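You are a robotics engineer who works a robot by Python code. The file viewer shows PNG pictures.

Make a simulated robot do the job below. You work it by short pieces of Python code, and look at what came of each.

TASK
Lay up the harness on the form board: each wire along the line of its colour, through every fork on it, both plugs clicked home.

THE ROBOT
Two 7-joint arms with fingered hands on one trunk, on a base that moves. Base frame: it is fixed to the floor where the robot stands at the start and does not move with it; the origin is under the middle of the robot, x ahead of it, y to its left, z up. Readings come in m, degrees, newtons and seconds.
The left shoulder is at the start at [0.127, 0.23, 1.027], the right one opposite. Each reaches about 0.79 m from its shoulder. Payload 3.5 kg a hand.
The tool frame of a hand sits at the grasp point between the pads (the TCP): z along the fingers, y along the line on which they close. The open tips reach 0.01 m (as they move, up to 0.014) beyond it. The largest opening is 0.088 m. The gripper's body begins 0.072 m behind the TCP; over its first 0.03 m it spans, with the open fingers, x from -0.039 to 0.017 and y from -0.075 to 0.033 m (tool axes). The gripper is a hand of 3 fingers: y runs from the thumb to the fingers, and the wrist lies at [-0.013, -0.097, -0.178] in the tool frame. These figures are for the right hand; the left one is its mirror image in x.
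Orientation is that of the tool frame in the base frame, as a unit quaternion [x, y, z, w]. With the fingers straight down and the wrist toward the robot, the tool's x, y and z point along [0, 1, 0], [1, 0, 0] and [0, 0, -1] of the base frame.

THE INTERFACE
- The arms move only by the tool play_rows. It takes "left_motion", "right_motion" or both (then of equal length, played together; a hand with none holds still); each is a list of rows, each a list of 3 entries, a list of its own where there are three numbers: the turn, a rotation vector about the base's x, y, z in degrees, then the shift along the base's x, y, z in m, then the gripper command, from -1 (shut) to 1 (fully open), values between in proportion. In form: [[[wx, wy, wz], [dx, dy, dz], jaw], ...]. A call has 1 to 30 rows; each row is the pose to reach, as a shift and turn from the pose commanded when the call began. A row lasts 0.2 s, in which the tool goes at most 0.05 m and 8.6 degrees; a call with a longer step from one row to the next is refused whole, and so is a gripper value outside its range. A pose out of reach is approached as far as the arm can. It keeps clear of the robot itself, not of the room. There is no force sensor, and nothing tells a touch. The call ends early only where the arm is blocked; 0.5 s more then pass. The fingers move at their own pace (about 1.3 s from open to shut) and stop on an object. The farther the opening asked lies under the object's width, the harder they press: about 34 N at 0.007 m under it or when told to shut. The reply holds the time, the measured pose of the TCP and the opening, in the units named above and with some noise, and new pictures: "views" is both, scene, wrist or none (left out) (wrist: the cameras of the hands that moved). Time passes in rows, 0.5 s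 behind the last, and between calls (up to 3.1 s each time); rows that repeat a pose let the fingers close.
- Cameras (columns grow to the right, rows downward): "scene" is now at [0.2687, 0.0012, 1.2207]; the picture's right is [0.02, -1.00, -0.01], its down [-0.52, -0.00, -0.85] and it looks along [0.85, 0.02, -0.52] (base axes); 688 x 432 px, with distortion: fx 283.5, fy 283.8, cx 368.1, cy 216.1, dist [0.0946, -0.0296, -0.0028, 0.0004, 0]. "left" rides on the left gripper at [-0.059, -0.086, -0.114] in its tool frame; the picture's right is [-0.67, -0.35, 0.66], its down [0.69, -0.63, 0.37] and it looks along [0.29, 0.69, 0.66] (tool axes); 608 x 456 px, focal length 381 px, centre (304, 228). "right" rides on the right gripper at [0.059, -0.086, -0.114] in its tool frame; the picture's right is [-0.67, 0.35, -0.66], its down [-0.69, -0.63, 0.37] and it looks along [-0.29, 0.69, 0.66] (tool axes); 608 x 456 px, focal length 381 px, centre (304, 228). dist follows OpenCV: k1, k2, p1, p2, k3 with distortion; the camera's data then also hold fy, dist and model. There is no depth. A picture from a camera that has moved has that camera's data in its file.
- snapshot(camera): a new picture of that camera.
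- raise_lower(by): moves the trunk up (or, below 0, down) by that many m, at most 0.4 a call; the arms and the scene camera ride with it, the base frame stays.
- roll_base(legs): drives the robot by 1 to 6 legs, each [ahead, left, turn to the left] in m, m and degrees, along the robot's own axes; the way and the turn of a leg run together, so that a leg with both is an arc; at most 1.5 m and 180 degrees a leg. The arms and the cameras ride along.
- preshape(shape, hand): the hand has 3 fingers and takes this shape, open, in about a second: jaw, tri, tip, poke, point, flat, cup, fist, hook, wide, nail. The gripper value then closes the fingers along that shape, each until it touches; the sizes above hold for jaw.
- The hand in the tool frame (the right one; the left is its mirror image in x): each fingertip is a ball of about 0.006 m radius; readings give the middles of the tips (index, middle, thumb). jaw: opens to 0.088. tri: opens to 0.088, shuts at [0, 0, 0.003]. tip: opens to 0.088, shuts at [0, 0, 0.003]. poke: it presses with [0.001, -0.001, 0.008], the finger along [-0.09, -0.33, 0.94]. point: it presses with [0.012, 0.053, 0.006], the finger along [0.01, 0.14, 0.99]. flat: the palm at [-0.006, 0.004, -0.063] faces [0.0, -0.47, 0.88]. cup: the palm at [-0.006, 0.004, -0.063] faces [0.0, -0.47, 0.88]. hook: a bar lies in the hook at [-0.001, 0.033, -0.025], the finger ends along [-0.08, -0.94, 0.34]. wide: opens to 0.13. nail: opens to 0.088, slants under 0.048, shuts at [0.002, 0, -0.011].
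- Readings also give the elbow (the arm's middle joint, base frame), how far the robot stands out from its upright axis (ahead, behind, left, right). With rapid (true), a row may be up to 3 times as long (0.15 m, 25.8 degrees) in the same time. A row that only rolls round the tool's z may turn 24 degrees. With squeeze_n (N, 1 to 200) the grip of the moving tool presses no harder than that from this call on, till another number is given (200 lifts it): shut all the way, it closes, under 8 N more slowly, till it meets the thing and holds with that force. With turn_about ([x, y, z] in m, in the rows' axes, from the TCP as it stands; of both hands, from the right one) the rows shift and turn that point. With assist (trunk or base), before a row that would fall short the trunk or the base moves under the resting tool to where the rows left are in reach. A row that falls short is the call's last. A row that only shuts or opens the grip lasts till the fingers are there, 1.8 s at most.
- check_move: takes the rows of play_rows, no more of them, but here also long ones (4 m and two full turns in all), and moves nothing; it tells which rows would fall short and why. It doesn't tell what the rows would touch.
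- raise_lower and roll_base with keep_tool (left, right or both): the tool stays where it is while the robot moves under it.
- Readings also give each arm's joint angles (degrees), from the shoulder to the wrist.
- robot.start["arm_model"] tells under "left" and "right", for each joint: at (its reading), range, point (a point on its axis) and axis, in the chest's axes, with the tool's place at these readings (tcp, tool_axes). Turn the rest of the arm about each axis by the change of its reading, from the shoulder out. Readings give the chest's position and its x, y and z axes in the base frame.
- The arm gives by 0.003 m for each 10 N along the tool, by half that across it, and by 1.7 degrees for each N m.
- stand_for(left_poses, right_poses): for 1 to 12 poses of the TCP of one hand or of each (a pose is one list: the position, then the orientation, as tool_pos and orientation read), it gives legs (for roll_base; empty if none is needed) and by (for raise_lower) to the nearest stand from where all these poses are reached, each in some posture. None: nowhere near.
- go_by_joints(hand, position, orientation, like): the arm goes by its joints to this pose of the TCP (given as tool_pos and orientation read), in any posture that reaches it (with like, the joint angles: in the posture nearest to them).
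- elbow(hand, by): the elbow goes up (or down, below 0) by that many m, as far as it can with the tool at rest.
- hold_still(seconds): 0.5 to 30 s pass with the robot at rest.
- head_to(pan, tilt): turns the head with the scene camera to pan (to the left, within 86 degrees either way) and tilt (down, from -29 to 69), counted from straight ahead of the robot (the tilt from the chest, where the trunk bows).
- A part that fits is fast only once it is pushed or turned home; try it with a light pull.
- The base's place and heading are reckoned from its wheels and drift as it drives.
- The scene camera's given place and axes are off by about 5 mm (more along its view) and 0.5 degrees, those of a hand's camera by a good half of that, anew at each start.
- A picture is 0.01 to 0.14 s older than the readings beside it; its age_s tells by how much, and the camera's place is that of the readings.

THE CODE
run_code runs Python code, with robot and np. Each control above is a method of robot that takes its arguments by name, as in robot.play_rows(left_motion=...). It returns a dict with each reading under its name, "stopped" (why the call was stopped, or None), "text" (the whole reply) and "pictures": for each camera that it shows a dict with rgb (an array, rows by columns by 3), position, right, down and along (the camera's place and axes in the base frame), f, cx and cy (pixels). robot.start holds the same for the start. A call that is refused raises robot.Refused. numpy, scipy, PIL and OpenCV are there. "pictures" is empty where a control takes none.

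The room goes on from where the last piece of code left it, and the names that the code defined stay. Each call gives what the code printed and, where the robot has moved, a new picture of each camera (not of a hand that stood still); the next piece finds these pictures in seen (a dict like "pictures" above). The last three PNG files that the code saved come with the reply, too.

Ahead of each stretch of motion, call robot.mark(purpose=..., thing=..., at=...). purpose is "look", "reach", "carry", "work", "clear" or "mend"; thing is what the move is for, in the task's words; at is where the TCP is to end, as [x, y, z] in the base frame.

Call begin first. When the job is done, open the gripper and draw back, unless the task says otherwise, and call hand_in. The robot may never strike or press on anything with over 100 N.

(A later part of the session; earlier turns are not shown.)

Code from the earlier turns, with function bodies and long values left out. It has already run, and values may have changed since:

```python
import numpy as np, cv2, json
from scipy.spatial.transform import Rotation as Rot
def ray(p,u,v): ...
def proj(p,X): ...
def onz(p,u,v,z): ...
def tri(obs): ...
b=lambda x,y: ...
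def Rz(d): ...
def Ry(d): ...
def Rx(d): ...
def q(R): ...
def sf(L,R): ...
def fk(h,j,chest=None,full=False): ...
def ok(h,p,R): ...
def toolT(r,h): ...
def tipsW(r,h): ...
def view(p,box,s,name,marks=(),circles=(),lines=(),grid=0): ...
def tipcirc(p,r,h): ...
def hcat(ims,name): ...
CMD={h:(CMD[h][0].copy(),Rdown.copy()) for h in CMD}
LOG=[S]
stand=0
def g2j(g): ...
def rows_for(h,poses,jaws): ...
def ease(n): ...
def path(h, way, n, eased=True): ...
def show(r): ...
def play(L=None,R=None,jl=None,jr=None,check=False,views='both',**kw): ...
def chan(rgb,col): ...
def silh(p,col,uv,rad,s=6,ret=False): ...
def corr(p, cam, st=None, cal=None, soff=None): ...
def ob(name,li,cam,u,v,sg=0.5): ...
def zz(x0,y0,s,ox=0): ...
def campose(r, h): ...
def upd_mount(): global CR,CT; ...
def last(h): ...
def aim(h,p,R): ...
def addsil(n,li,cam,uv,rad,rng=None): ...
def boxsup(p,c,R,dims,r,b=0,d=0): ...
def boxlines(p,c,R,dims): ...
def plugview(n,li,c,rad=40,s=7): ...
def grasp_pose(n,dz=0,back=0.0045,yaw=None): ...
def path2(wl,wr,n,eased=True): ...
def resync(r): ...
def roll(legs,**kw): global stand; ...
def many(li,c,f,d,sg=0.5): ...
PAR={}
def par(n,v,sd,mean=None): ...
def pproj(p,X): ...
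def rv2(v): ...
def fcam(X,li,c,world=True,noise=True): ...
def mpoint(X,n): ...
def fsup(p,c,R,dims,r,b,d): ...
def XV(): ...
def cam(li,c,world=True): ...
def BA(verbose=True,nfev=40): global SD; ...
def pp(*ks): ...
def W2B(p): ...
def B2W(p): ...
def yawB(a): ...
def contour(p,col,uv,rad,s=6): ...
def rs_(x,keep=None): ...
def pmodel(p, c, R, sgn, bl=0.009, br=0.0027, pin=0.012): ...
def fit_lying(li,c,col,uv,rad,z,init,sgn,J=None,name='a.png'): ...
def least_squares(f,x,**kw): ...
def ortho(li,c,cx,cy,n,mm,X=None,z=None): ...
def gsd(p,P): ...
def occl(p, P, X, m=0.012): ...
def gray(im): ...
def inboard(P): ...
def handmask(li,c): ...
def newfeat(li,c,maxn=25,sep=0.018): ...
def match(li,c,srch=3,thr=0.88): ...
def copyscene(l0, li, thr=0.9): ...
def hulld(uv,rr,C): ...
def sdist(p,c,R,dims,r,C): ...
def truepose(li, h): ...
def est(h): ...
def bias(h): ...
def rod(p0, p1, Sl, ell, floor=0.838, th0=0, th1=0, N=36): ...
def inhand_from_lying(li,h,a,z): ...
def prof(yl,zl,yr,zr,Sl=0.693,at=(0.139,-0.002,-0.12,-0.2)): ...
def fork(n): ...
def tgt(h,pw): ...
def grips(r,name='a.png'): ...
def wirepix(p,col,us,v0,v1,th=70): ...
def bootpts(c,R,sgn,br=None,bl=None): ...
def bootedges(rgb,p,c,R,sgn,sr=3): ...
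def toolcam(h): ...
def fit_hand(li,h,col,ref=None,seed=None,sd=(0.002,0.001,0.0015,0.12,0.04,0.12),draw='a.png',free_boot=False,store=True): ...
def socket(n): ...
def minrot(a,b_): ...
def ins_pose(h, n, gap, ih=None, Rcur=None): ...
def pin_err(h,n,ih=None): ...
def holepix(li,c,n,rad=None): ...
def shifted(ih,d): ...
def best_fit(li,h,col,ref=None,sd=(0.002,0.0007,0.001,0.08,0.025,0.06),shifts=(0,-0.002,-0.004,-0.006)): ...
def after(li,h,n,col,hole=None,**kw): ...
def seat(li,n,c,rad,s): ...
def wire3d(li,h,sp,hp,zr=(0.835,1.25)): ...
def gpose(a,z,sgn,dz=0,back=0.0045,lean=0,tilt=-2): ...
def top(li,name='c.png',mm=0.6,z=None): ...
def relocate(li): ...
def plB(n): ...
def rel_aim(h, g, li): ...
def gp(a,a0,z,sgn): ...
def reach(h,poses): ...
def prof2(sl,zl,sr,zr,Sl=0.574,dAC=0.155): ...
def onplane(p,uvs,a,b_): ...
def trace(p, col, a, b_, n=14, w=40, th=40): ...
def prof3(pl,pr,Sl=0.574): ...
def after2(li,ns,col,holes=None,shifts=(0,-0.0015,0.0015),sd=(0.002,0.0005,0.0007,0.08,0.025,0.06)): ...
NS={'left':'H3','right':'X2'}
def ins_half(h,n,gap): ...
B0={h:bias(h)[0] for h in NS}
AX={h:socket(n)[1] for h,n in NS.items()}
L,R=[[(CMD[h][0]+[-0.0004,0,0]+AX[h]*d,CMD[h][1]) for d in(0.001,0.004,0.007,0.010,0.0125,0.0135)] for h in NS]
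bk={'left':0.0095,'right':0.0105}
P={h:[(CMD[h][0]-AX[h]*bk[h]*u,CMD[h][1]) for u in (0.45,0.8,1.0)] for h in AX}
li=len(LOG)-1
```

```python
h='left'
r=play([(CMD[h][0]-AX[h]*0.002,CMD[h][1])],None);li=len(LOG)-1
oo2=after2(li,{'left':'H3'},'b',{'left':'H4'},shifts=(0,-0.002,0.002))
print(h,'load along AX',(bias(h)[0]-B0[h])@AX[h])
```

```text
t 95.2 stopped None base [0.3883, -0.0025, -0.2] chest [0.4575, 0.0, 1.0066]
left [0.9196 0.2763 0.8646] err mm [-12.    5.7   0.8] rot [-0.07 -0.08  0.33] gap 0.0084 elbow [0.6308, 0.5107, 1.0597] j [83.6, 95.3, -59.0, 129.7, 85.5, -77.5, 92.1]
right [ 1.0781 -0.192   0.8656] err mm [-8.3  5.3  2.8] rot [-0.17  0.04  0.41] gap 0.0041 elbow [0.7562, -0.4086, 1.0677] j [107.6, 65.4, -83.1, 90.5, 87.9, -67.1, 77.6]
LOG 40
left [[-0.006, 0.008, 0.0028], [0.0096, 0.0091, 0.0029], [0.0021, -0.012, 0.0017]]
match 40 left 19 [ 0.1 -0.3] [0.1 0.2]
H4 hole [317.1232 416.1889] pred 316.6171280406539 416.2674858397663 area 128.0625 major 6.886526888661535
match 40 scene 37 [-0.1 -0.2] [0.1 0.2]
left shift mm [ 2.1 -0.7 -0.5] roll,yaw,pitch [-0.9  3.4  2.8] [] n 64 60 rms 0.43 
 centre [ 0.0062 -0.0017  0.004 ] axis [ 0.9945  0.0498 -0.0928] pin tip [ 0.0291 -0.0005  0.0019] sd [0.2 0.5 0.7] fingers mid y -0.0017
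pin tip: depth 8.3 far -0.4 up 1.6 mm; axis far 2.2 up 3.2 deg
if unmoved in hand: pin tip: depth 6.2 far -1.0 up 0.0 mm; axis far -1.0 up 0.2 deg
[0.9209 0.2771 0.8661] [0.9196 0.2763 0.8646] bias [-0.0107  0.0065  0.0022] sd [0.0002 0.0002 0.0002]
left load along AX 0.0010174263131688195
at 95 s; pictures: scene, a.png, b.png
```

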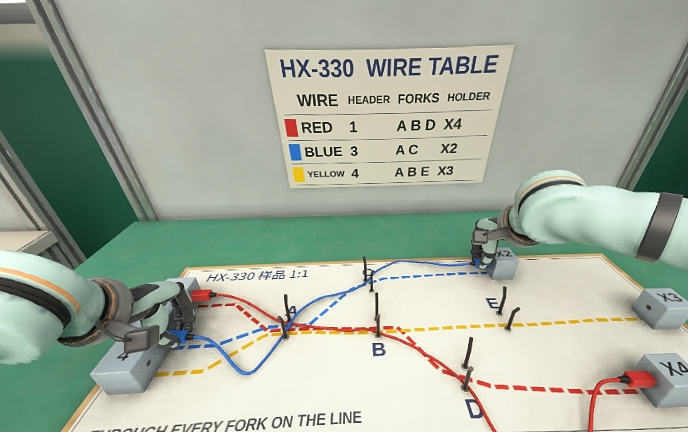

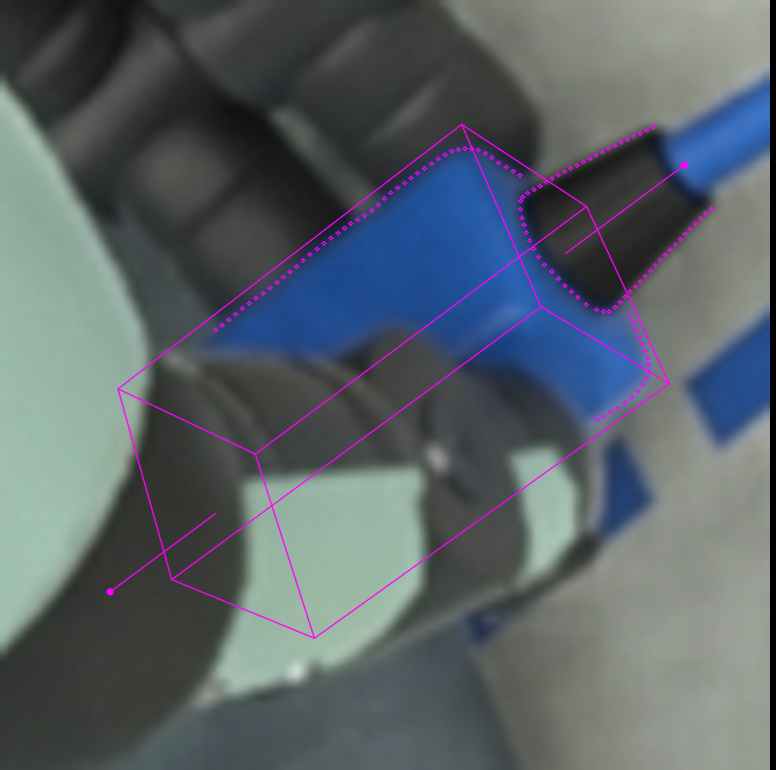

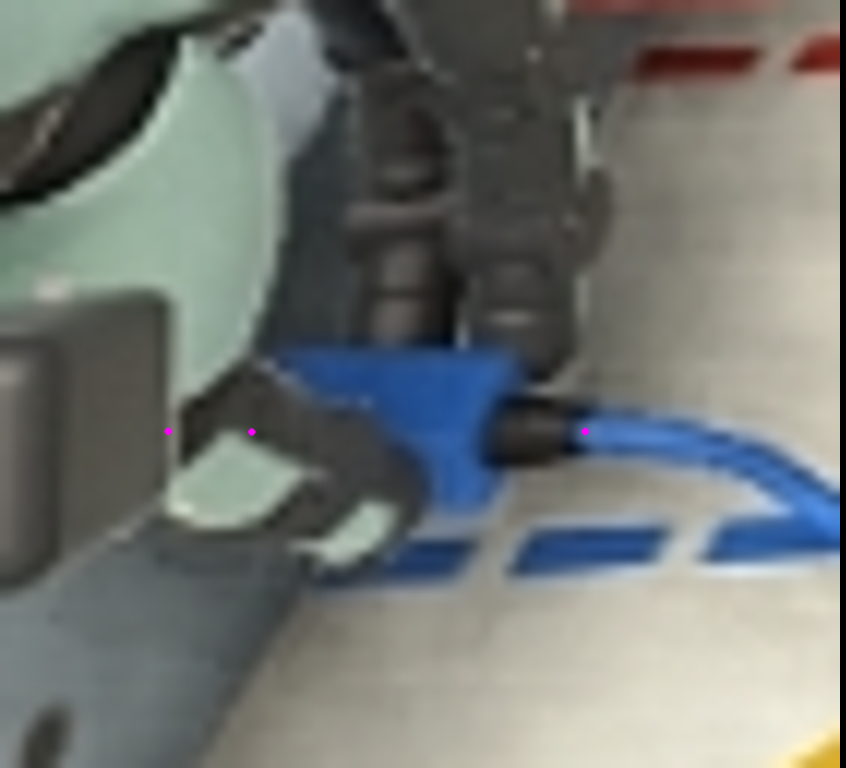

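```python
aL,aR=plB('yL'),plB('yR');print(aL,aR)
X=XV();zt=0.823
print([k for k in PAR if k in('zt','zb')],X.get('zt'),X.get('zb'))
gl=gpose(aL,zt,1);gr=gpose(aR,zt,-1)
for n in('H4','X3'): print(n,socket(n))
for n in 'ABE': print(n,fork(n),W2B(fork(n)))
def upto(h,z): return (np.r_[CMD[h][0][:2],z],CMD[h][1])
print(reach('left',[upto('left',0.95),aim('left',*gpose(aL,zt,1,dz=0.1)),aim('left',*gpose(aL,zt,1,dz=0.025)),aim('left',*gl)]))
print(reach('right',[upto('right',0.95),aim('right',*gpose(aR,zt,-1,dz=0.1)),aim('right',*gpose(aR,zt,-1,dz=0.025)),aim('right',*gr)]))
print(ok('left',*gl),ok('right',*gr))
# base history
for i,r in enumerate(LOG):
    print(i,r['time_s'],r['robot x, y, heading'],r['left_tool_pos'],r['left_joint angles'],r['right_tool_pos'],r['right_joint angles'],r['left_finger_gap'],r['right_finger_gap'])
```

```text
[0.6944 0.4293 0.0863] [ 0.7455 -0.3495  0.049 ]
['zt', 'zb'] [0.8231] [0.8364]
H4 (array([0.8816, 0.2956, 0.8614]), array([-0.0581,  0.9983,  0.    ]))
X3 (array([ 0.9799, -0.4098,  0.8614]), array([ 0.0554, -0.9985,  0.    ]))
Traceback (most recent call last):
  File "code85", line 6, in <module>
    for n in 'ABE': print(n,fork(n),W2B(fork(n)))
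                                    ~~~^^^^^^^^^
  File "code25", line 4, in W2B
    o=PAR[f'st{stand}'][0];return rv2([0,0,o[2]]).T@(np.array(p,float)-[o[0],o[1],0])
                                                     ~~~~~~~~~~~~~~~~~^~~~~~~~~~~~~~
ValueError: operands could not be broadcast together with shapes (2,) (3,)
at 95 s; pictures: none, as the robot has not moved
```

```python
FK={n:W2B(np.r_[fork(n),0.8364]) for n in 'ABCDE'};print(FK)
def upto(h,z): return (np.r_[CMD[h][0][:2],z],CMD[h][1])
print(reach('left',[upto('left',0.95),aim('left',*gpose(aL,zt,1,dz=0.1)),aim('left',*gpose(aL,zt,1,dz=0.025)),aim('left',*gl)]))
print(reach('right',[upto('right',0.95),aim('right',*gpose(aR,zt,-1,dz=0.1)),aim('right',*gpose(aR,zt,-1,dz=0.025)),aim('right',*gr)]))
print(ok('left',*gl),ok('right',*gr))
for i,r in enumerate(LOG):
    print(i,r['time_s'],r['robot x, y, heading'],r['left_tool_pos'],r['left_joint angles'],r['right_tool_pos'],r['right_joint angles'],r['left_finger_gap'],r['right_finger_gap'])
print([ (j['range']) for j in robot.start['arm_model']['left']['joints']] if 'joints' in robot.start['arm_model']['left'] else robot.start['arm_model']['left'])
```

```text
49.7, 21.4] [0.626, -0.1978, 0.8592] [77.4, 62.1, -41.7, 106.2, 85.7, -99.1, 81.7] 0.0309 0.031
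3 7.0 [-0.004, 0.0006, 0.2] [0.5845, 0.5265, 0.8329] [82.2, 104.1, -76.5, 88.8, 110.4, -45.3, 23.1] [0.6256, -0.1948, 0.8354] [74.5, 60.9, -41.5, 106.9, 81.7, -97.7, 82.1] 0.0309 0.031
4 8.7 [-0.004, 0.0006, 0.2] [0.5845, 0.5265, 0.8331] [82.2, 104.1, -76.5, 88.8, 110.4, -45.3, 23.1] [0.6256, -0.1951, 0.835] [74.4, 60.9, -41.5, 106.9, 81.6, -97.6, 82.0] 0.0069 0.0062
5 13.0 [-0.004, 0.0006, 0.2] [0.6272, 0.2756, 1.0506] [121.1, 79.6, -71.2, 91.8, 115.0, -99.3, 75.2] [0.6547, -0.3949, 1.053] [94.0, 74.3, -28.4, 72.1, 110.4, -113.5, 49.0] 0.0 0.006
6 15.8 [0.3222, 0.0008, 0.0] [0.9536, 0.2746, 1.051] [121.0, 79.5, -71.2, 91.8, 115.0, -99.3, 75.2] [0.977, -0.3972, 1.0523] [94.1, 74.2, -28.4, 71.9, 110.3, -113.5, 48.8] 0.0 0.0062
7 20.4 [0.322, 0.0008, 0.0] [0.8215, 0.2218, 0.8554] [104.3, 89.0, -80.3, 138.0, 85.9, -86.3, 110.1] [0.8268, -0.4331, 0.9708] [60.0, 124.4, -36.4, 110.4, 127.0, -59.5, 30.9] 0.0 0.0052
8 24.9 [0.322, 0.0008, 0.0] [0.8281, 0.2225, 0.8709] [106.1, 89.2, -79.2, 136.5, 89.3, -87.0, 108.1] [0.8268, -0.4332, 0.9707] [60.0, 124.3, -36.4, 110.4, 127.0, -59.6, 30.9] 0.0329 0.0
9 27.7 [0.3221, 0.0008, 0.0] [0.8236, 0.2315, 0.8454] [100.3, 91.6, -79.6, 138.3, 79.9, -80.2, 104.1] [0.8266, -0.4333, 0.9707] [60.0, 124.3, -36.4, 110.3, 126.9, -59.6, 30.9] 0.0088 0.0
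10 31.8 [0.322, 0.0008, 0.0] [0.9482, 0.2511, 0.9828] [115.2, 81.5, -73.7, 102.6, 105.4, -87.5, 76.9] [0.9468, -0.3835, 1.1711] [116.5, 67.8, -28.5, 57.4, 117.8, -138.6, 58.6] 0.0078 0.0
11 35.9 [0.322, 0.0008, 0.0] [0.9991, 0.2661, 0.8621] [99.3, 76.0, -74.7, 95.7, 88.2, -68.4, 69.3] [0.9481, -0.2731, 1.1864] [122.8, 61.3, -37.7, 64.4, 122.8, -139.4, 75.2] 0.0087 0.0
12 37.0 [0.322, 0.0008, -0.1] [0.9998, 0.2784, 0.8646] [99.2, 77.1, -75.9, 94.6, 88.9, -66.1, 67.2] [0.947, -0.2741, 1.1847] [120.7, 60.1, -34.4, 64.8, 121.9, -141.5, 76.3] 0.0088 0.0
13 38.1 [0.3221, 0.0008, -0.1] [0.9978, 0.2823, 0.8648] [98.7, 77.8, -75.8, 94.7, 89.1, -65.7, 66.2] [0.947, -0.2751, 1.1855] [120.8, 60.1, -34.4, 64.9, 121.9, -141.5, 76.4] 0.0093 0.0
14 39.3 [0.322, 0.0008, 0.0] [0.9971, 0.2887, 0.8648] [98.4, 78.4, -75.6, 94.5, 89.5, -65.3, 65.2] [0.947, -0.2756, 1.1852] [120.7, 60.1, -34.4, 64.9, 121.9, -141.5, 76.4] 0.0054 0.0
15 40.6 [0.322, 0.0009, 0.0] [0.9974, 0.2873, 0.8646] [98.6, 77.9, -75.7, 94.7, 89.0, -66.0, 66.2] [0.9469, -0.2725, 1.1872] [120.7, 60.1, -34.4, 64.8, 121.8, -141.5, 76.3] 0.0055 0.0
16 42.0 [0.322, 0.0008, 0.0] [0.9854, 0.2729, 0.929] [105.6, 78.9, -73.4, 96.0, 97.2, -75.9, 68.3] [0.9468, -0.2729, 1.1871] [120.7, 60.1, -34.4, 64.8, 121.9, -141.5, 76.3] 0.029 0.0
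17 44.9 [0.322, 0.0008, 0.0] [0.7742, 0.4117, 0.9792] [108.3, 128.4, -72.4, 126.9, 117.1, -74.9, 53.5] [0.7984, -0.2435, 1.1619] [126.1, 83.4, -47.1, 104.5, 148.3, -136.6, 101.1] 0.0298 0.0
18 46.9 [0.3221, 0.0008, 0.0] [0.7742, 0.4114, 0.9793] [108.2, 128.2, -72.5, 126.8, 117.0, -74.9, 53.5] [0.7382, -0.3166, 1.0157] [97.1, 123.2, -45.4, 134.6, 130.1, -84.9, 66.8] 0.0298 0.0
19 50.3 [0.322, 0.0008, 0.0] [0.7738, 0.4115, 0.9794] [108.1, 128.2, -72.7, 127.0, 116.7, -74.6, 53.5] [0.8681, -0.2699, 0.8554] [78.8, 90.3, -54.5, 124.9, 87.0, -77.2, 81.1] 0.0298 0.0
20 52.9 [0.322, 0.0008, 0.0] [0.7742, 0.4115, 0.9793] [108.2, 128.3, -72.7, 127.0, 116.8, -74.6, 53.5] [0.8675, -0.269, 0.8697] [80.6, 90.8, -53.8, 124.4, 90.2, -78.9, 80.4] 0.0298 0.0379
21 56.1 [0.3221, 0.0008, 0.0] [0.7739, 0.4117, 0.9794] [107.9, 128.7, -71.5, 126.9, 117.7, -75.1, 53.4] [0.9106, -0.3183, 0.9109] [128.7, 67.3, -105.8, 92.8, 134.0, -132.2, 172.7] 0.0298 0.0313
22 59.2 [0.322, 0.0008, 0.0] [0.7743, 0.4119, 0.9789] [107.7, 128.5, -71.8, 127.0, 117.3, -74.7, 53.4] [0.91, -0.3196, 0.8464] [124.0, 64.4, -110.9, 93.5, 126.2, -120.6, 172.7] 0.0298 0.0105
23 62.9 [0.322, 0.0008, 0.0] [0.7742, 0.4115, 0.9792] [107.7, 128.4, -71.9, 126.9, 117.2, -74.7, 53.4] [0.8704, -0.2907, 0.8632] [107.5, 94.7, -87.1, 126.1, 83.1, -72.1, 83.8] 0.0298 0.0094
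24 64.1 [0.322, 0.0008, 0.0] [0.7741, 0.4121, 0.979] [107.7, 128.4, -71.9, 126.9, 117.2, -74.7, 53.4] [0.8705, -0.2985, 0.8638] [106.0, 97.5, -86.5, 124.9, 84.4, -65.2, 73.1] 0.0298 0.0087
25 65.4 [0.322, 0.0009, 0.0] [0.7734, 0.411, 0.9776] [107.7, 128.4, -71.8, 126.9, 117.2, -74.7, 53.5] [0.8708, -0.3095, 0.8642] [105.2, 98.9, -86.4, 124.1, 84.8, -63.4, 70.4] 0.0298 0.0064
26 66.8 [0.322, 0.0007, -0.1] [0.7742, 0.4109, 0.9782] [107.7, 128.4, -71.9, 126.8, 117.2, -74.7, 53.4] [0.8702, -0.3055, 0.8642] [105.4, 98.3, -86.2, 124.5, 84.6, -64.5, 71.8] 0.0298 0.0059
27 67.5 [0.322, 0.0008, 0.0] [0.7735, 0.4101, 0.9804] [107.7, 128.4, -71.9, 126.9, 117.2, -74.7, 53.4] [0.8698, -0.3052, 0.8636] [105.3, 98.0, -86.1, 124.7, 84.3, -64.9, 72.5] 0.0298 0.0058
28 69.0 [0.3221, 0.0008, 0.0] [0.7748, 0.4121, 0.9785] [107.9, 128.5, -71.5, 126.8, 117.6, -75.1, 53.4] [0.8676, -0.2652, 0.929] [118.2, 94.3, -85.5, 124.3, 97.7, -77.3, 76.7] 0.0298 0.0277
29 70.6 [0.1967, 0.0027, -0.1] [0.6481, 0.411, 0.9801] [107.9, 128.6, -71.6, 126.9, 117.6, -75.0, 53.4] [0.7451, -0.2652, 0.9306] [118.1, 94.3, -85.4, 124.3, 97.6, -77.2, 76.7] 0.0298 0.0286
30 72.7 [0.197, 0.0027, -0.1] [0.6385, 0.4067, 0.8564] [99.5, 130.3, -89.8, 137.0, 86.5, -49.8, 58.6] [0.6726, -0.1956, 0.8556] [112.3, 88.1, -87.9, 143.7, 82.3, -82.9, 110.6] 0.0298 0.0286
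31 75.4 [0.197, 0.0027, -0.1] [0.6376, 0.4077, 0.8314] [97.4, 128.8, -93.7, 137.4, 77.2, -45.3, 62.2] [0.6743, -0.1966, 0.832] [107.9, 87.1, -89.0, 143.9, 75.5, -81.4, 112.0] 0.0122 0.0071
32 79.6 [0.197, 0.0027, -0.1] [0.6517, 0.321, 1.0698] [109.7, 109.8, -46.1, 123.4, 134.2, -108.4, 83.3] [0.92, -0.1129, 1.0693] [130.3, 46.9, -78.3, 58.5, 111.8, -91.9, 65.2] 0.0106 0.0056
33 82.0 [0.3884, -0.0025, -0.2] [0.8388, 0.3217, 1.0701] [109.7, 109.9, -46.1, 123.5, 134.2, -108.3, 83.3] [1.1041, -0.1129, 1.0718] [130.4, 47.0, -78.3, 58.7, 111.9, -92.0, 65.4] 0.0107 0.0056
34 85.3 [0.3883, -0.0025, -0.2] [0.881, 0.2956, 0.98] [98.7, 105.2, -51.8, 129.9, 113.4, -92.2, 85.5] [1.1043, -0.1146, 0.9962] [123.2, 50.7, -79.6, 70.4, 104.1, -84.5, 70.7] 0.0098 0.0056
35 87.0 [0.3883, -0.0025, -0.2] [0.9038, 0.271, 0.9294] [93.6, 97.2, -55.0, 130.8, 101.2, -89.8, 92.1] [1.1049, -0.1272, 0.9448] [117.7, 53.1, -80.3, 75.9, 98.1, -79.2, 72.1] 0.0106 0.0056
36 90.9 [0.3883, -0.0025, -0.2] [0.9224, 0.2627, 0.8652] [85.8, 92.0, -60.0, 130.4, 85.6, -82.8, 97.1] [1.0789, -0.1778, 0.8661] [109.5, 62.9, -84.6, 90.3, 87.5, -70.1, 81.3] 0.0096 0.0049
37 92.1 [0.3883, -0.0025, -0.2] [0.9223, 0.2722, 0.8657] [84.1, 94.8, -59.3, 129.7, 85.5, -77.7, 92.5] [1.0786, -0.1869, 0.866] [108.0, 65.0, -83.4, 90.6, 87.8, -67.1, 78.1] 0.0098 0.0048
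38 93.7 [0.3883, -0.0025, -0.2] [0.9206, 0.2823, 0.8652] [83.0, 97.0, -58.9, 129.5, 85.6, -74.7, 89.5] [1.0802, -0.1965, 0.8663] [107.3, 66.3, -82.8, 90.6, 88.4, -66.0, 76.1] 0.0093 0.0045
39 94.8 [0.3882, -0.0025, -0.2] [0.9197, 0.2784, 0.8644] [83.5, 95.6, -59.0, 129.6, 85.5, -77.0, 91.7] [1.078, -0.1923, 0.8656] [107.6, 65.4, -83.1, 90.5, 87.9, -67.1, 77.6] 0.0085 0.0042
40 95.2 [0.3883, -0.0025, -0.2] [0.9196, 0.2763, 0.8646] [83.6, 95.3, -59.0, 129.7, 85.5, -77.5, 92.1] [1.0781, -0.192, 0.8656] [107.6, 65.4, -83.1, 90.5, 87.9, -67.1, 77.6] 0.0084 0.0041
{'at': [146.28, 66.18, -71.86, 108.99, 141.85, -121.81, 118.04], 'range': [[-66.0, 170.0], [-23.0, 147.0], [-147.0, 147.0], [2.0, 144.0], [-164.0, 164.0], [-164.0, 164.0], [-172.0, 172.0]], 'point': [[0.0357, 0.1738, 0.0001], [0.0467, 0.2304, 0.0349], [0.0793, 0.281, 0.1023], [0.1595, 0.3753, 0.2754], [0.1717, 0.295, 0.3264], [0.174, 0.1084, 0.3807], [0.2197, 0.1084, 0.3502]], 'axis': [[0.0009, -0.9556, -0.2948], [-0.8339, -0.1635, 0.5272], [-0.3615, -0.56, -0.7454], [0.9223, -0.0976, -0.374], [-0.0116, 0.9602, -0.2792], [-0.8405, 0.4066, -0.3581], [-0.8316, 0.0003, 0.5554]], 'slides': [False, False, False, False, False, False, False], 'tcp': [0.3241, 0.0956, 0.2448], 'tool_axes': [[-0.0002, 1.0, -0.0009], [0.944, 0.0005, 0.3299], [0.3299, -0.0008, -0.944]]}
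at 95 s; pictures: scene
```

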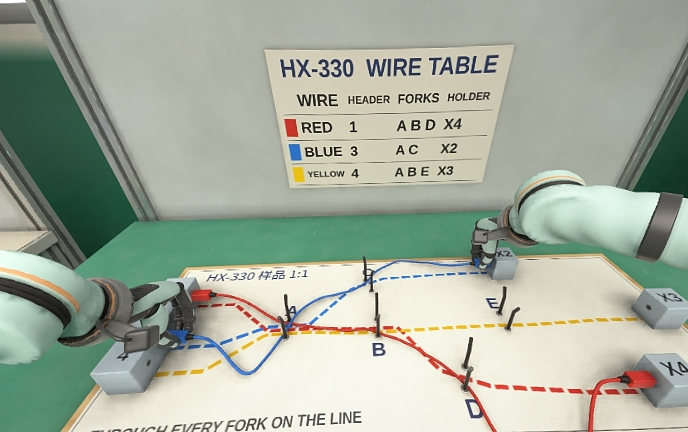

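```python
print(FK)
def full(h,poses):
    ps=[(np.array(p,float),R) for p,R in poses];return robot.check_move(**{h+'_motion':rows_for(h,ps,[-1]*len(ps))})['text'][:700]
print(full('left',[upto('left',0.95),aim('left',*gpose(aL,zt,1,dz=0.1)),aim('left',*gpose(aL,zt,1,dz=0.025)),aim('left',*gl)]))
print(full('right',[upto('right',0.95),aim('right',*gpose(aR,zt,-1,dz=0.1)),aim('right',*gpose(aR,zt,-1,dz=0.025)),aim('right',*gr)]))
print(ok('left',*gl),ok('right',*gr))
# emulate other stands by shifting the goals
for bx in(0.36,0.33,0.30,0.27):
    d=np.array([0.3883-bx,0,0]);s=lambda g:(g[0]+d,g[1])
    print(bx,reach('left',[upto('left',0.95),s(aim('left',*gpose(aL,zt,1,dz=0.1))),s(aim('left',*gpose(aL,zt,1,dz=0.025))),s(aim('left',*gl))]),'|',
     reach('right',[upto('right',0.95),s(aim('right',*gpose(aR,zt,-1,dz=0.1))),s(aim('right',*gpose(aR,zt,-1,dz=0.025))),s(aim('right',*gr))]))
```

```text
{'A': array([0.947 , 0.1392, 0.8364]), 'B': array([ 0.9505, -0.0006,  0.8364]), 'C': array([1.0389, 0.0145, 0.8364]), 'D': array([ 0.877 , -0.1146,  0.8364]), 'E': array([ 0.9672, -0.1997,  0.8364])}
left hand would fall short: row 3, 4 (row 3: joint 4 at its end (1 is at the shoulder); short by 0.069 m and 0.0 degrees; the last pose is in reach with the trunk moved by 0.05 m; with assist the robot looks for a place from which the rows are in reach)
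left fingertips at the last pose, as now bent (base frame): [[0.704, 0.419, 0.829], [0.703, 0.433, 0.829], [0.683, 0.425, 0.829]]
right hand would fall short: row 2, 3, 4 (row 2: joint 4 at its end (1 is at the shoulder); short by 0.02 m and 0.0 degrees; the last pose is in reach with the trunk moved by 0.1 m; with assist the robot looks for a place from which the rows are in reach)
right fingertips at the last pose, as now bent (base frame): [[0.754, -0.339, 0.829], [0.756, -0.352, 0.83], [0.735, -0.346, 0.829]]
(False, [], 0.1) (False, [], 0.1)
0.36 left hand would fall short: row 3, 4 (row 3: joint 4 at its end (1 is at the shoulder); short by 0.033 m and 0.0 degrees; the last pose is in reach with the trunk moved by 0.05 m; with assist the robo | right hand would fall short: row 3, 4 (row 3: joint 4 at its end (1 is at the shoulder); short by 0.042 m and 0.0 degrees; the last pose is in reach with the trunk moved by 0.05 m; with assist the rob
0.33 every row is in reach | every row is in reach
0.3 every row is in reach | every row is in reach
0.27 every row is in reach | every row is in reach
at 95 s; pictures: scene
```

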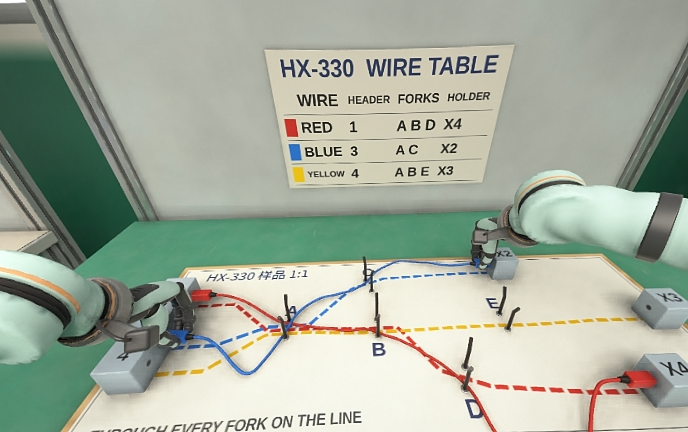

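```python
robot.mark(purpose="clear",thing="blue plugs",at=[0.905,0.27,0.945])
PP={};JJ={}
for h in('left','right'):
    t0,R0=CMD[h];a=AX[h]
    p1=t0+a*0.002
    PP[h]=[(p1,R0),(p1,R0),(p1,R0),(p1-a*0.002+[0,0,0.012],R0),(p1-a*0.005+[0,0,0.035],R0),(p1-a*0.008+[-0.004,0,0.060],R0),(p1-a*0.010+[-0.010,0,0.076],R0),(p1-a*0.010+[-0.014,0,0.081],R0)]
jj=[-1]+[g2j(0.03)]*7
r=play(PP['left'],PP['right'],jj,jj);li=len(LOG)-1
for c in('scene','left','right'): match(li,c)
BA(False)
ims=list(seat(li,'H3','scene',22,12))+list(seat(li,'X2','scene',22,12));hcat(ims,'a.png')
ims=list(seat(li,'H3','left',45,6))+list(seat(li,'X2','right',45,6));hcat(ims,'b.png')
```

```text
t 98.2 stopped None base [0.3883, -0.0025, -0.2] chest [0.4591, -0.0002, 1.0065]
left [0.9073 0.2681 0.9456] err mm [-10.8   5.5   0.8] rot [-0.07  0.08  0.01] gap 0.0312 elbow [0.6207, 0.5026, 1.0862] j [94.2, 97.2, -53.9, 129.0, 103.5, -88.9, 91.4]
right [ 1.0632 -0.1821  0.947 ] err mm [-8.7  7.2  3.2] rot [-0.09 -0.05  0.74] gap 0.0309 elbow [0.7506, -0.4047, 1.1003] j [115.7, 67.3, -80.3, 91.5, 98.5, -77.1, 77.9]
LOG 41
match 41 scene 38 [-0.  -0.2] [0.1 0.2]
match 41 left 20 [0.1 0. ] [0.3 0.2]
match 41 right 8 [-1.  -0.3] [0.  0.1]
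at 98 s; pictures: scene, right, left
```

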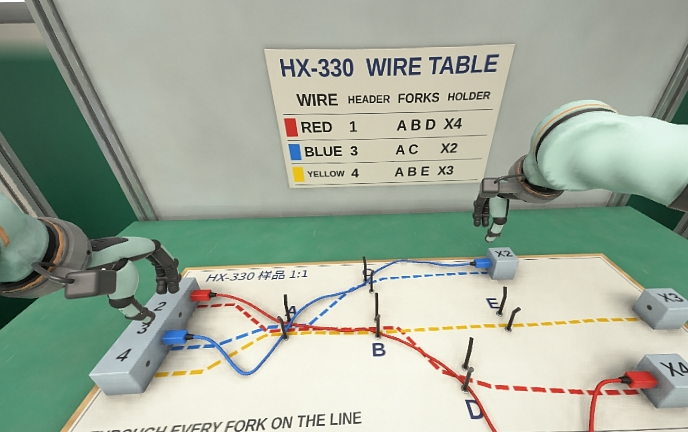

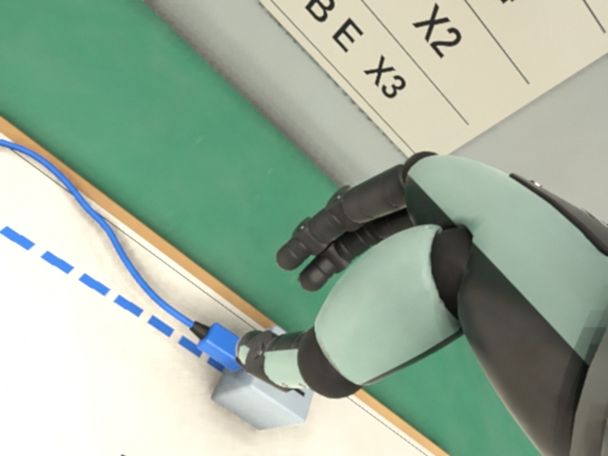

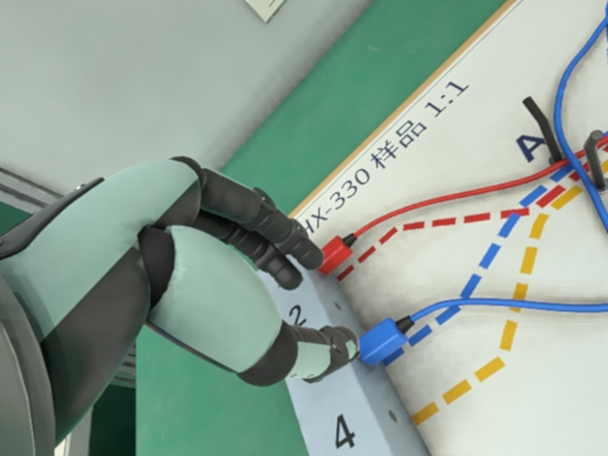

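View /tmp/a.png

```text
The path /tmp/a.png does not exist. Please provide a valid path.
```

```python
import os; print(os.getcwd())
a=list(seat(li,'H3','scene',22,10))+list(seat(li,'X2','scene',22,10));hcat(a,'a2.png')
a=list(seat(li,'H3','left',45,5))+list(seat(li,'X2','right',45,5));hcat(a,'b2.png')
top(li,'c.png');
```

```text
/workdir/runs/start0
at 98 s; pictures: a2.png, b2.png, c.png
```

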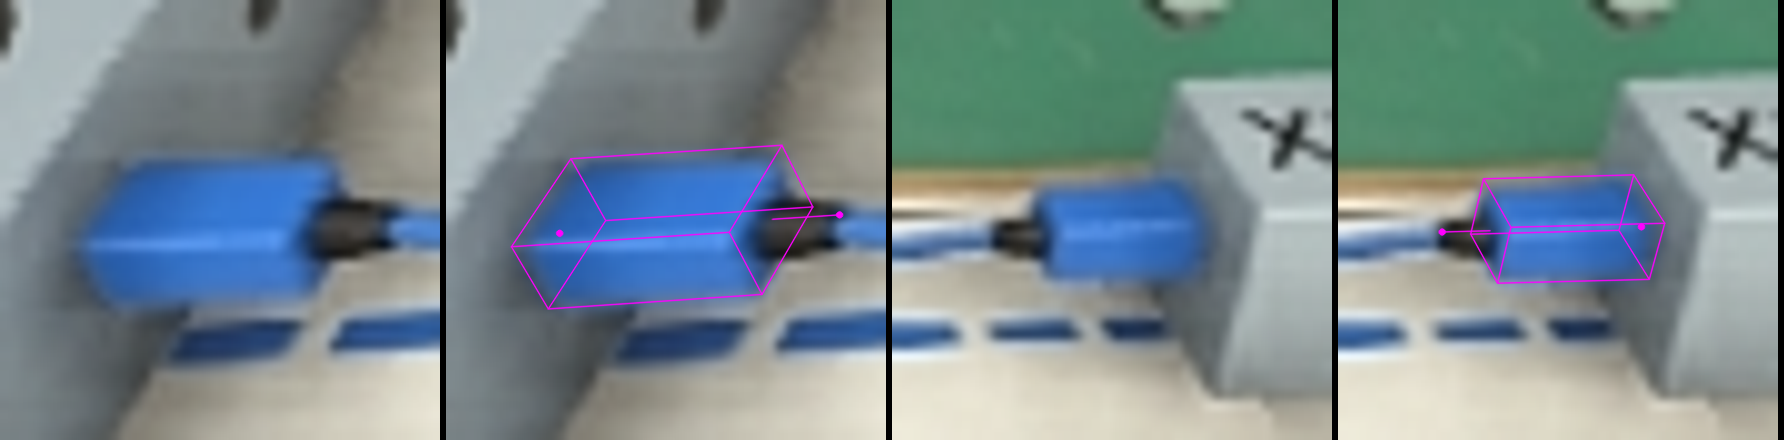

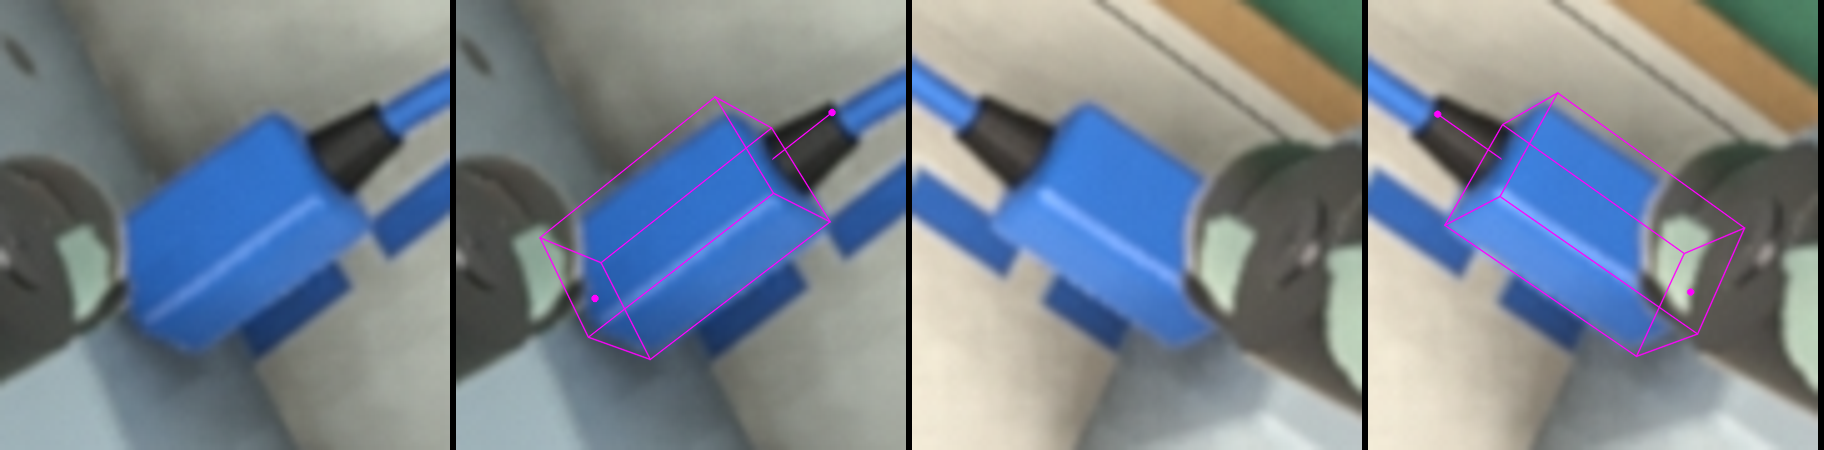

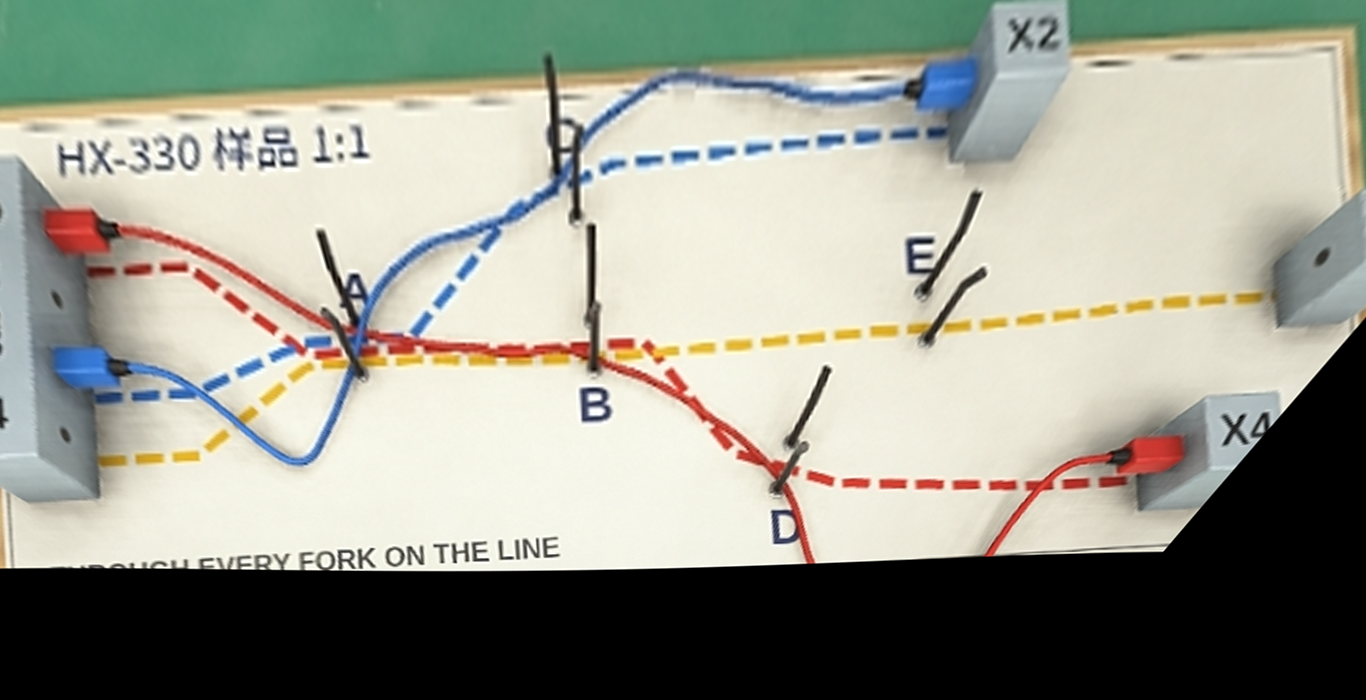

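```python
RL,RR=CMD['left'][1],CMD['right'][1]
for bx in(0.33,0.315,0.30,0.285):
    d=np.array([0.3883-bx,0,0]);s=lambda g:(np.array(g[0])+d,g[1])
    L=[s(aim('left',*gpose(aL,zt,1,dz=0.1))),s(aim('left',*gl)),s(aim('left',[0.75,0.36,1.05],gl[1])),s(aim('left',[0.93,0.34,1.05],gl[1])),s(aim('left',[0.93,0.30,0.93],gl[1])),s(aim('left',[0.883,0.26,0.865],gl[1])),s(aim('left',[0.882,0.29,0.865],gl[1]))]
    R_=[s(aim('right',*gpose(aR,zt,-1,dz=0.1))),s(aim('right',*gr)),s(aim('right',[0.78,-0.37,1.05],gr[1])),s(aim('right',[0.975,-0.39,1.05],gr[1])),s(aim('right',[0.975,-0.39,0.93],gr[1])),s(aim('right',[0.978,-0.375,0.865],gr[1])),s(aim('right',[0.98,-0.405,0.865],gr[1]))]
    print(bx,reach('left',L),'|',reach('right',R_))
```

```text
0.33 every row is in reach | every row is in reach
0.315 every row is in reach | every row is in reach
0.3 every row is in reach | every row is in reach
0.285 every row is in reach | every row is in reach
at 98 s; pictures: scene
```

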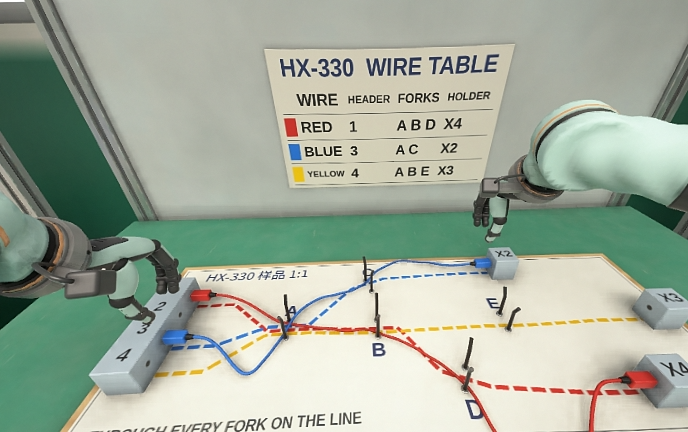

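```python
robot.mark(purpose="reach",thing="yellow wire's plugs",at=[0.69,0.425,0.858])
r=roll([[-0.09,0,0]]); li=len(LOG)-1; par(f'st{stand}',PAR[f'st{stand-1}'][0],0.03); relocate(li)
print(plB('yL'),plB('yR'))
for h in('left','right'): print(bias(h)[0])
```

```text
t 99.9 stopped None base [0.2945, 0.0037, -0.4] chest [0.3702, -0.0003, 1.0068]
left [0.8188 0.2681 0.9445] err mm [-6.4  1.1 -0.3] rot [-0.23  0.07  0.2 ] gap 0.0312 elbow [0.5321, 0.5068, 1.0857] j [94.2, 97.1, -53.9, 128.8, 103.4, -88.9, 91.4]
right [ 0.9754 -0.1829  0.9448] err mm [-2.1  2.6  1. ] rot [-0.09  0.12  0.86] gap 0.0309 elbow [0.6577, -0.4073, 1.1015] j [115.6, 67.2, -80.3, 91.2, 98.5, -77.1, 77.6]
LOG 42 [0.731, 0.241, 0.576, 0.476]
match 42 scene 31 [-0.3 -0.2] [0.2 0.3]
match 42 scene 30 [-0.1  0. ] [0.2 0.2]
match 42 left 29 [-1.5  0.9] [0.4 0.3]
match 42 right 10 [ 0.4 -0.4] [0.1 0.2]
cost 359.5 n 4955 it 3
[(('Ant', 8, 'left'), 2.2), (('k21', 39, 'left'), 2.5), (('k21', 40, 'left'), 2.5), (('sil', 'rL', 0, 'scene'), 2.6), (('sil', 'rL', 1, 'left'), 2.3), (('sil', 'rR', 2, 'right'), 3.3), (('sil', 'rL', 2, 'left'), 3.2), (('prior', 'calright'), 2.2), (('prior', 'v6left'), 2.2), (('prior', 'v15left'), 2.7), (('prior', 'v19right'), 2.6), (('prior', 'v26right'), 2.6), (('prior', 'v28right'), 2.2), (('prior', 'v37left'), 3.6), (('prior', 'v39left'), 2.9)]
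st4 [-0.0031 -0.0026  0.0025] sd [0.0005 0.001  0.0011]
[0.6949 0.4294 0.0856] [ 0.7455 -0.3494  0.0482]
[-0.005   0.0013  0.0009]
[-0.0019  0.0021  0.0014]
at 100 s; pictures: scene, right, left
```

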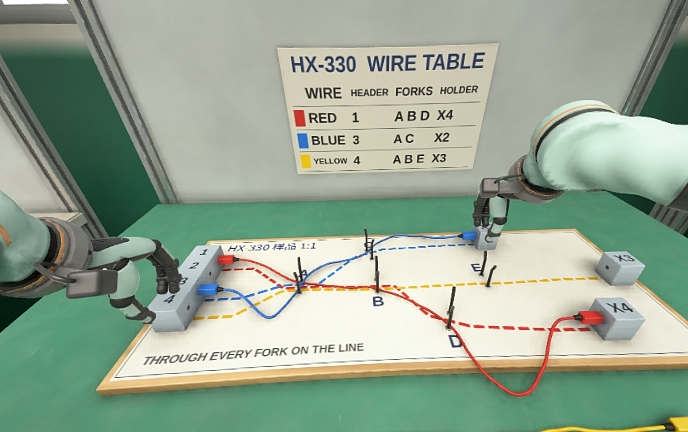

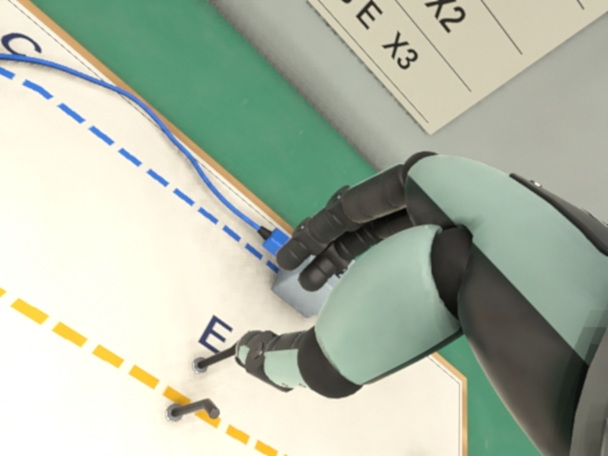

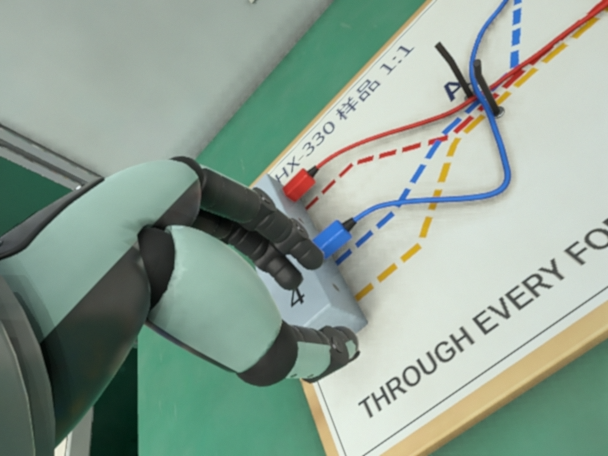

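```python
aL,aR=plB('yL'),plB('yR');zt=0.8231
hl=aim('left',*gpose(aL,zt,1,dz=0.025));hr=aim('right',*gpose(aR,zt,-1,dz=0.025))
mid=lambda h,R,u:Rot.from_matrix([CMD[h][1],R]).mean(weights=[1-u,u]).as_matrix()
wl=[([0.765,0.345,0.94],mid('left',hl[1],0.5)),(hl[0]+[0.008,-0.008,0.04],hl[1]),hl]
wr=[([0.845,-0.28,0.945],mid('right',hr[1],0.5)),(hr[0]+[0.012,0.008,0.045],hr[1]),hr]
PL,PR=path2(wl,wr,11)
print(np.round([p[0] for p in PR],3));print(np.round([p[0] for p in PL],3))
c=play(PL,PR,check=True)
```

```text
[[ 0.962 -0.197  0.944]
 [ 0.941 -0.212  0.945]
 [ 0.916 -0.23   0.945]
 [ 0.889 -0.249  0.945]
 [ 0.86  -0.269  0.945]
 [ 0.831 -0.29   0.944]
 [ 0.799 -0.312  0.933]
 [ 0.773 -0.33   0.916]
 [ 0.758 -0.34   0.899]
 [ 0.75  -0.345  0.877]
 [ 0.747 -0.347  0.856]]
[[0.82  0.274 0.945]
 [0.811 0.285 0.944]
 [0.801 0.299 0.944]
 [0.788 0.316 0.943]
 [0.773 0.334 0.941]
 [0.757 0.356 0.938]
 [0.736 0.382 0.927]
 [0.718 0.405 0.911]
 [0.707 0.417 0.894]
 [0.703 0.422 0.875]
 [0.7   0.424 0.857]]
every row is in reach
left fingertips at the last pose, as now bent (base frame): [[0.714, 0.422, 0.855], [0.713, 0.436, 0.855], [0.671, 0.423, 0.855]]
right fingertips at the last pose, as now bent (base frame): [[0.764, -0.338, 0.855], [0.765, -0.352, 0.856], [0.722, -0.345, 0.856]]
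at 100 s; pictures: scene
```

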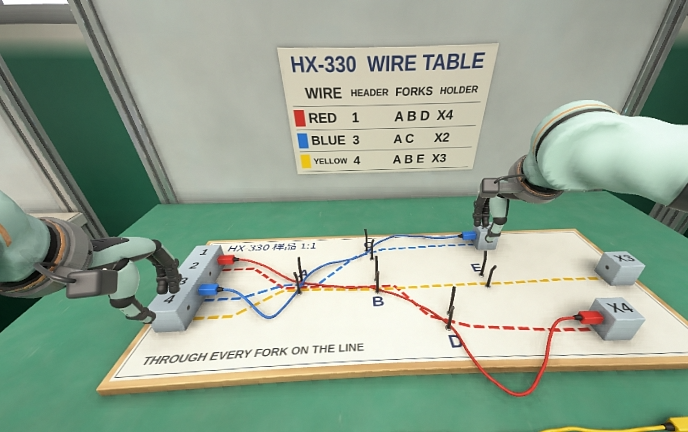

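```python
robot.mark(purpose="reach",thing="yellow wire's plugs",at=[float(x) for x in gpose(aL,zt,1)[0]])
r=play(PL,PR);li=len(LOG)-1
for c in('scene','left','right'): match(li,c)
BA(False)
aL2,i1=fit_lying(li,'left','y',(357,315),48,zt,aL,1,None,name=None)
aR2,i2=fit_lying(li,'right','y',(240,315),48,zt,aR,-1,None,name=None)
hcat([i1,i2],'a.png');print(aL,aL2,aR,aR2)
```

```text
t 103.0 stopped None base [0.2946, 0.0037, -0.4] chest [0.3685, 0.0001, 1.0072]
left [0.6936 0.4251 0.8583] err mm [-6.7  1.5  1.6] rot [-0.35 -0.23  0.36] gap 0.0312 elbow [0.3248, 0.4886, 1.134] j [88.2, 140.4, -84.7, 140.8, 87.2, -39.9, 52.2]
right [ 0.7437 -0.3443  0.8584] err mm [-3.5  2.7  2.2] rot [0.06 0.04 0.72] gap 0.0309 elbow [0.4092, -0.5223, 1.1026] j [100.2, 121.8, -85.8, 141.6, 83.4, -55.1, 68.6]
LOG 43
match 43 scene 29 [-0.7 -0.1] [0.2 0.2]
match 43 left 0  
match 43 right 6 [-0.4  0.1] [0.2 0. ]
plug [0.6951 0.4297] yaw 3.9 n 85 rms 0.14
plug [ 0.7455 -0.3496] yaw 3.9 n 85 rms 0.13
[0.6949 0.4294 0.0856] [0.6951 0.4297 0.0687] [ 0.7455 -0.3494  0.0482] [ 0.7455 -0.3496  0.0674]
at 103 s; pictures: scene, right, left, a.png
```

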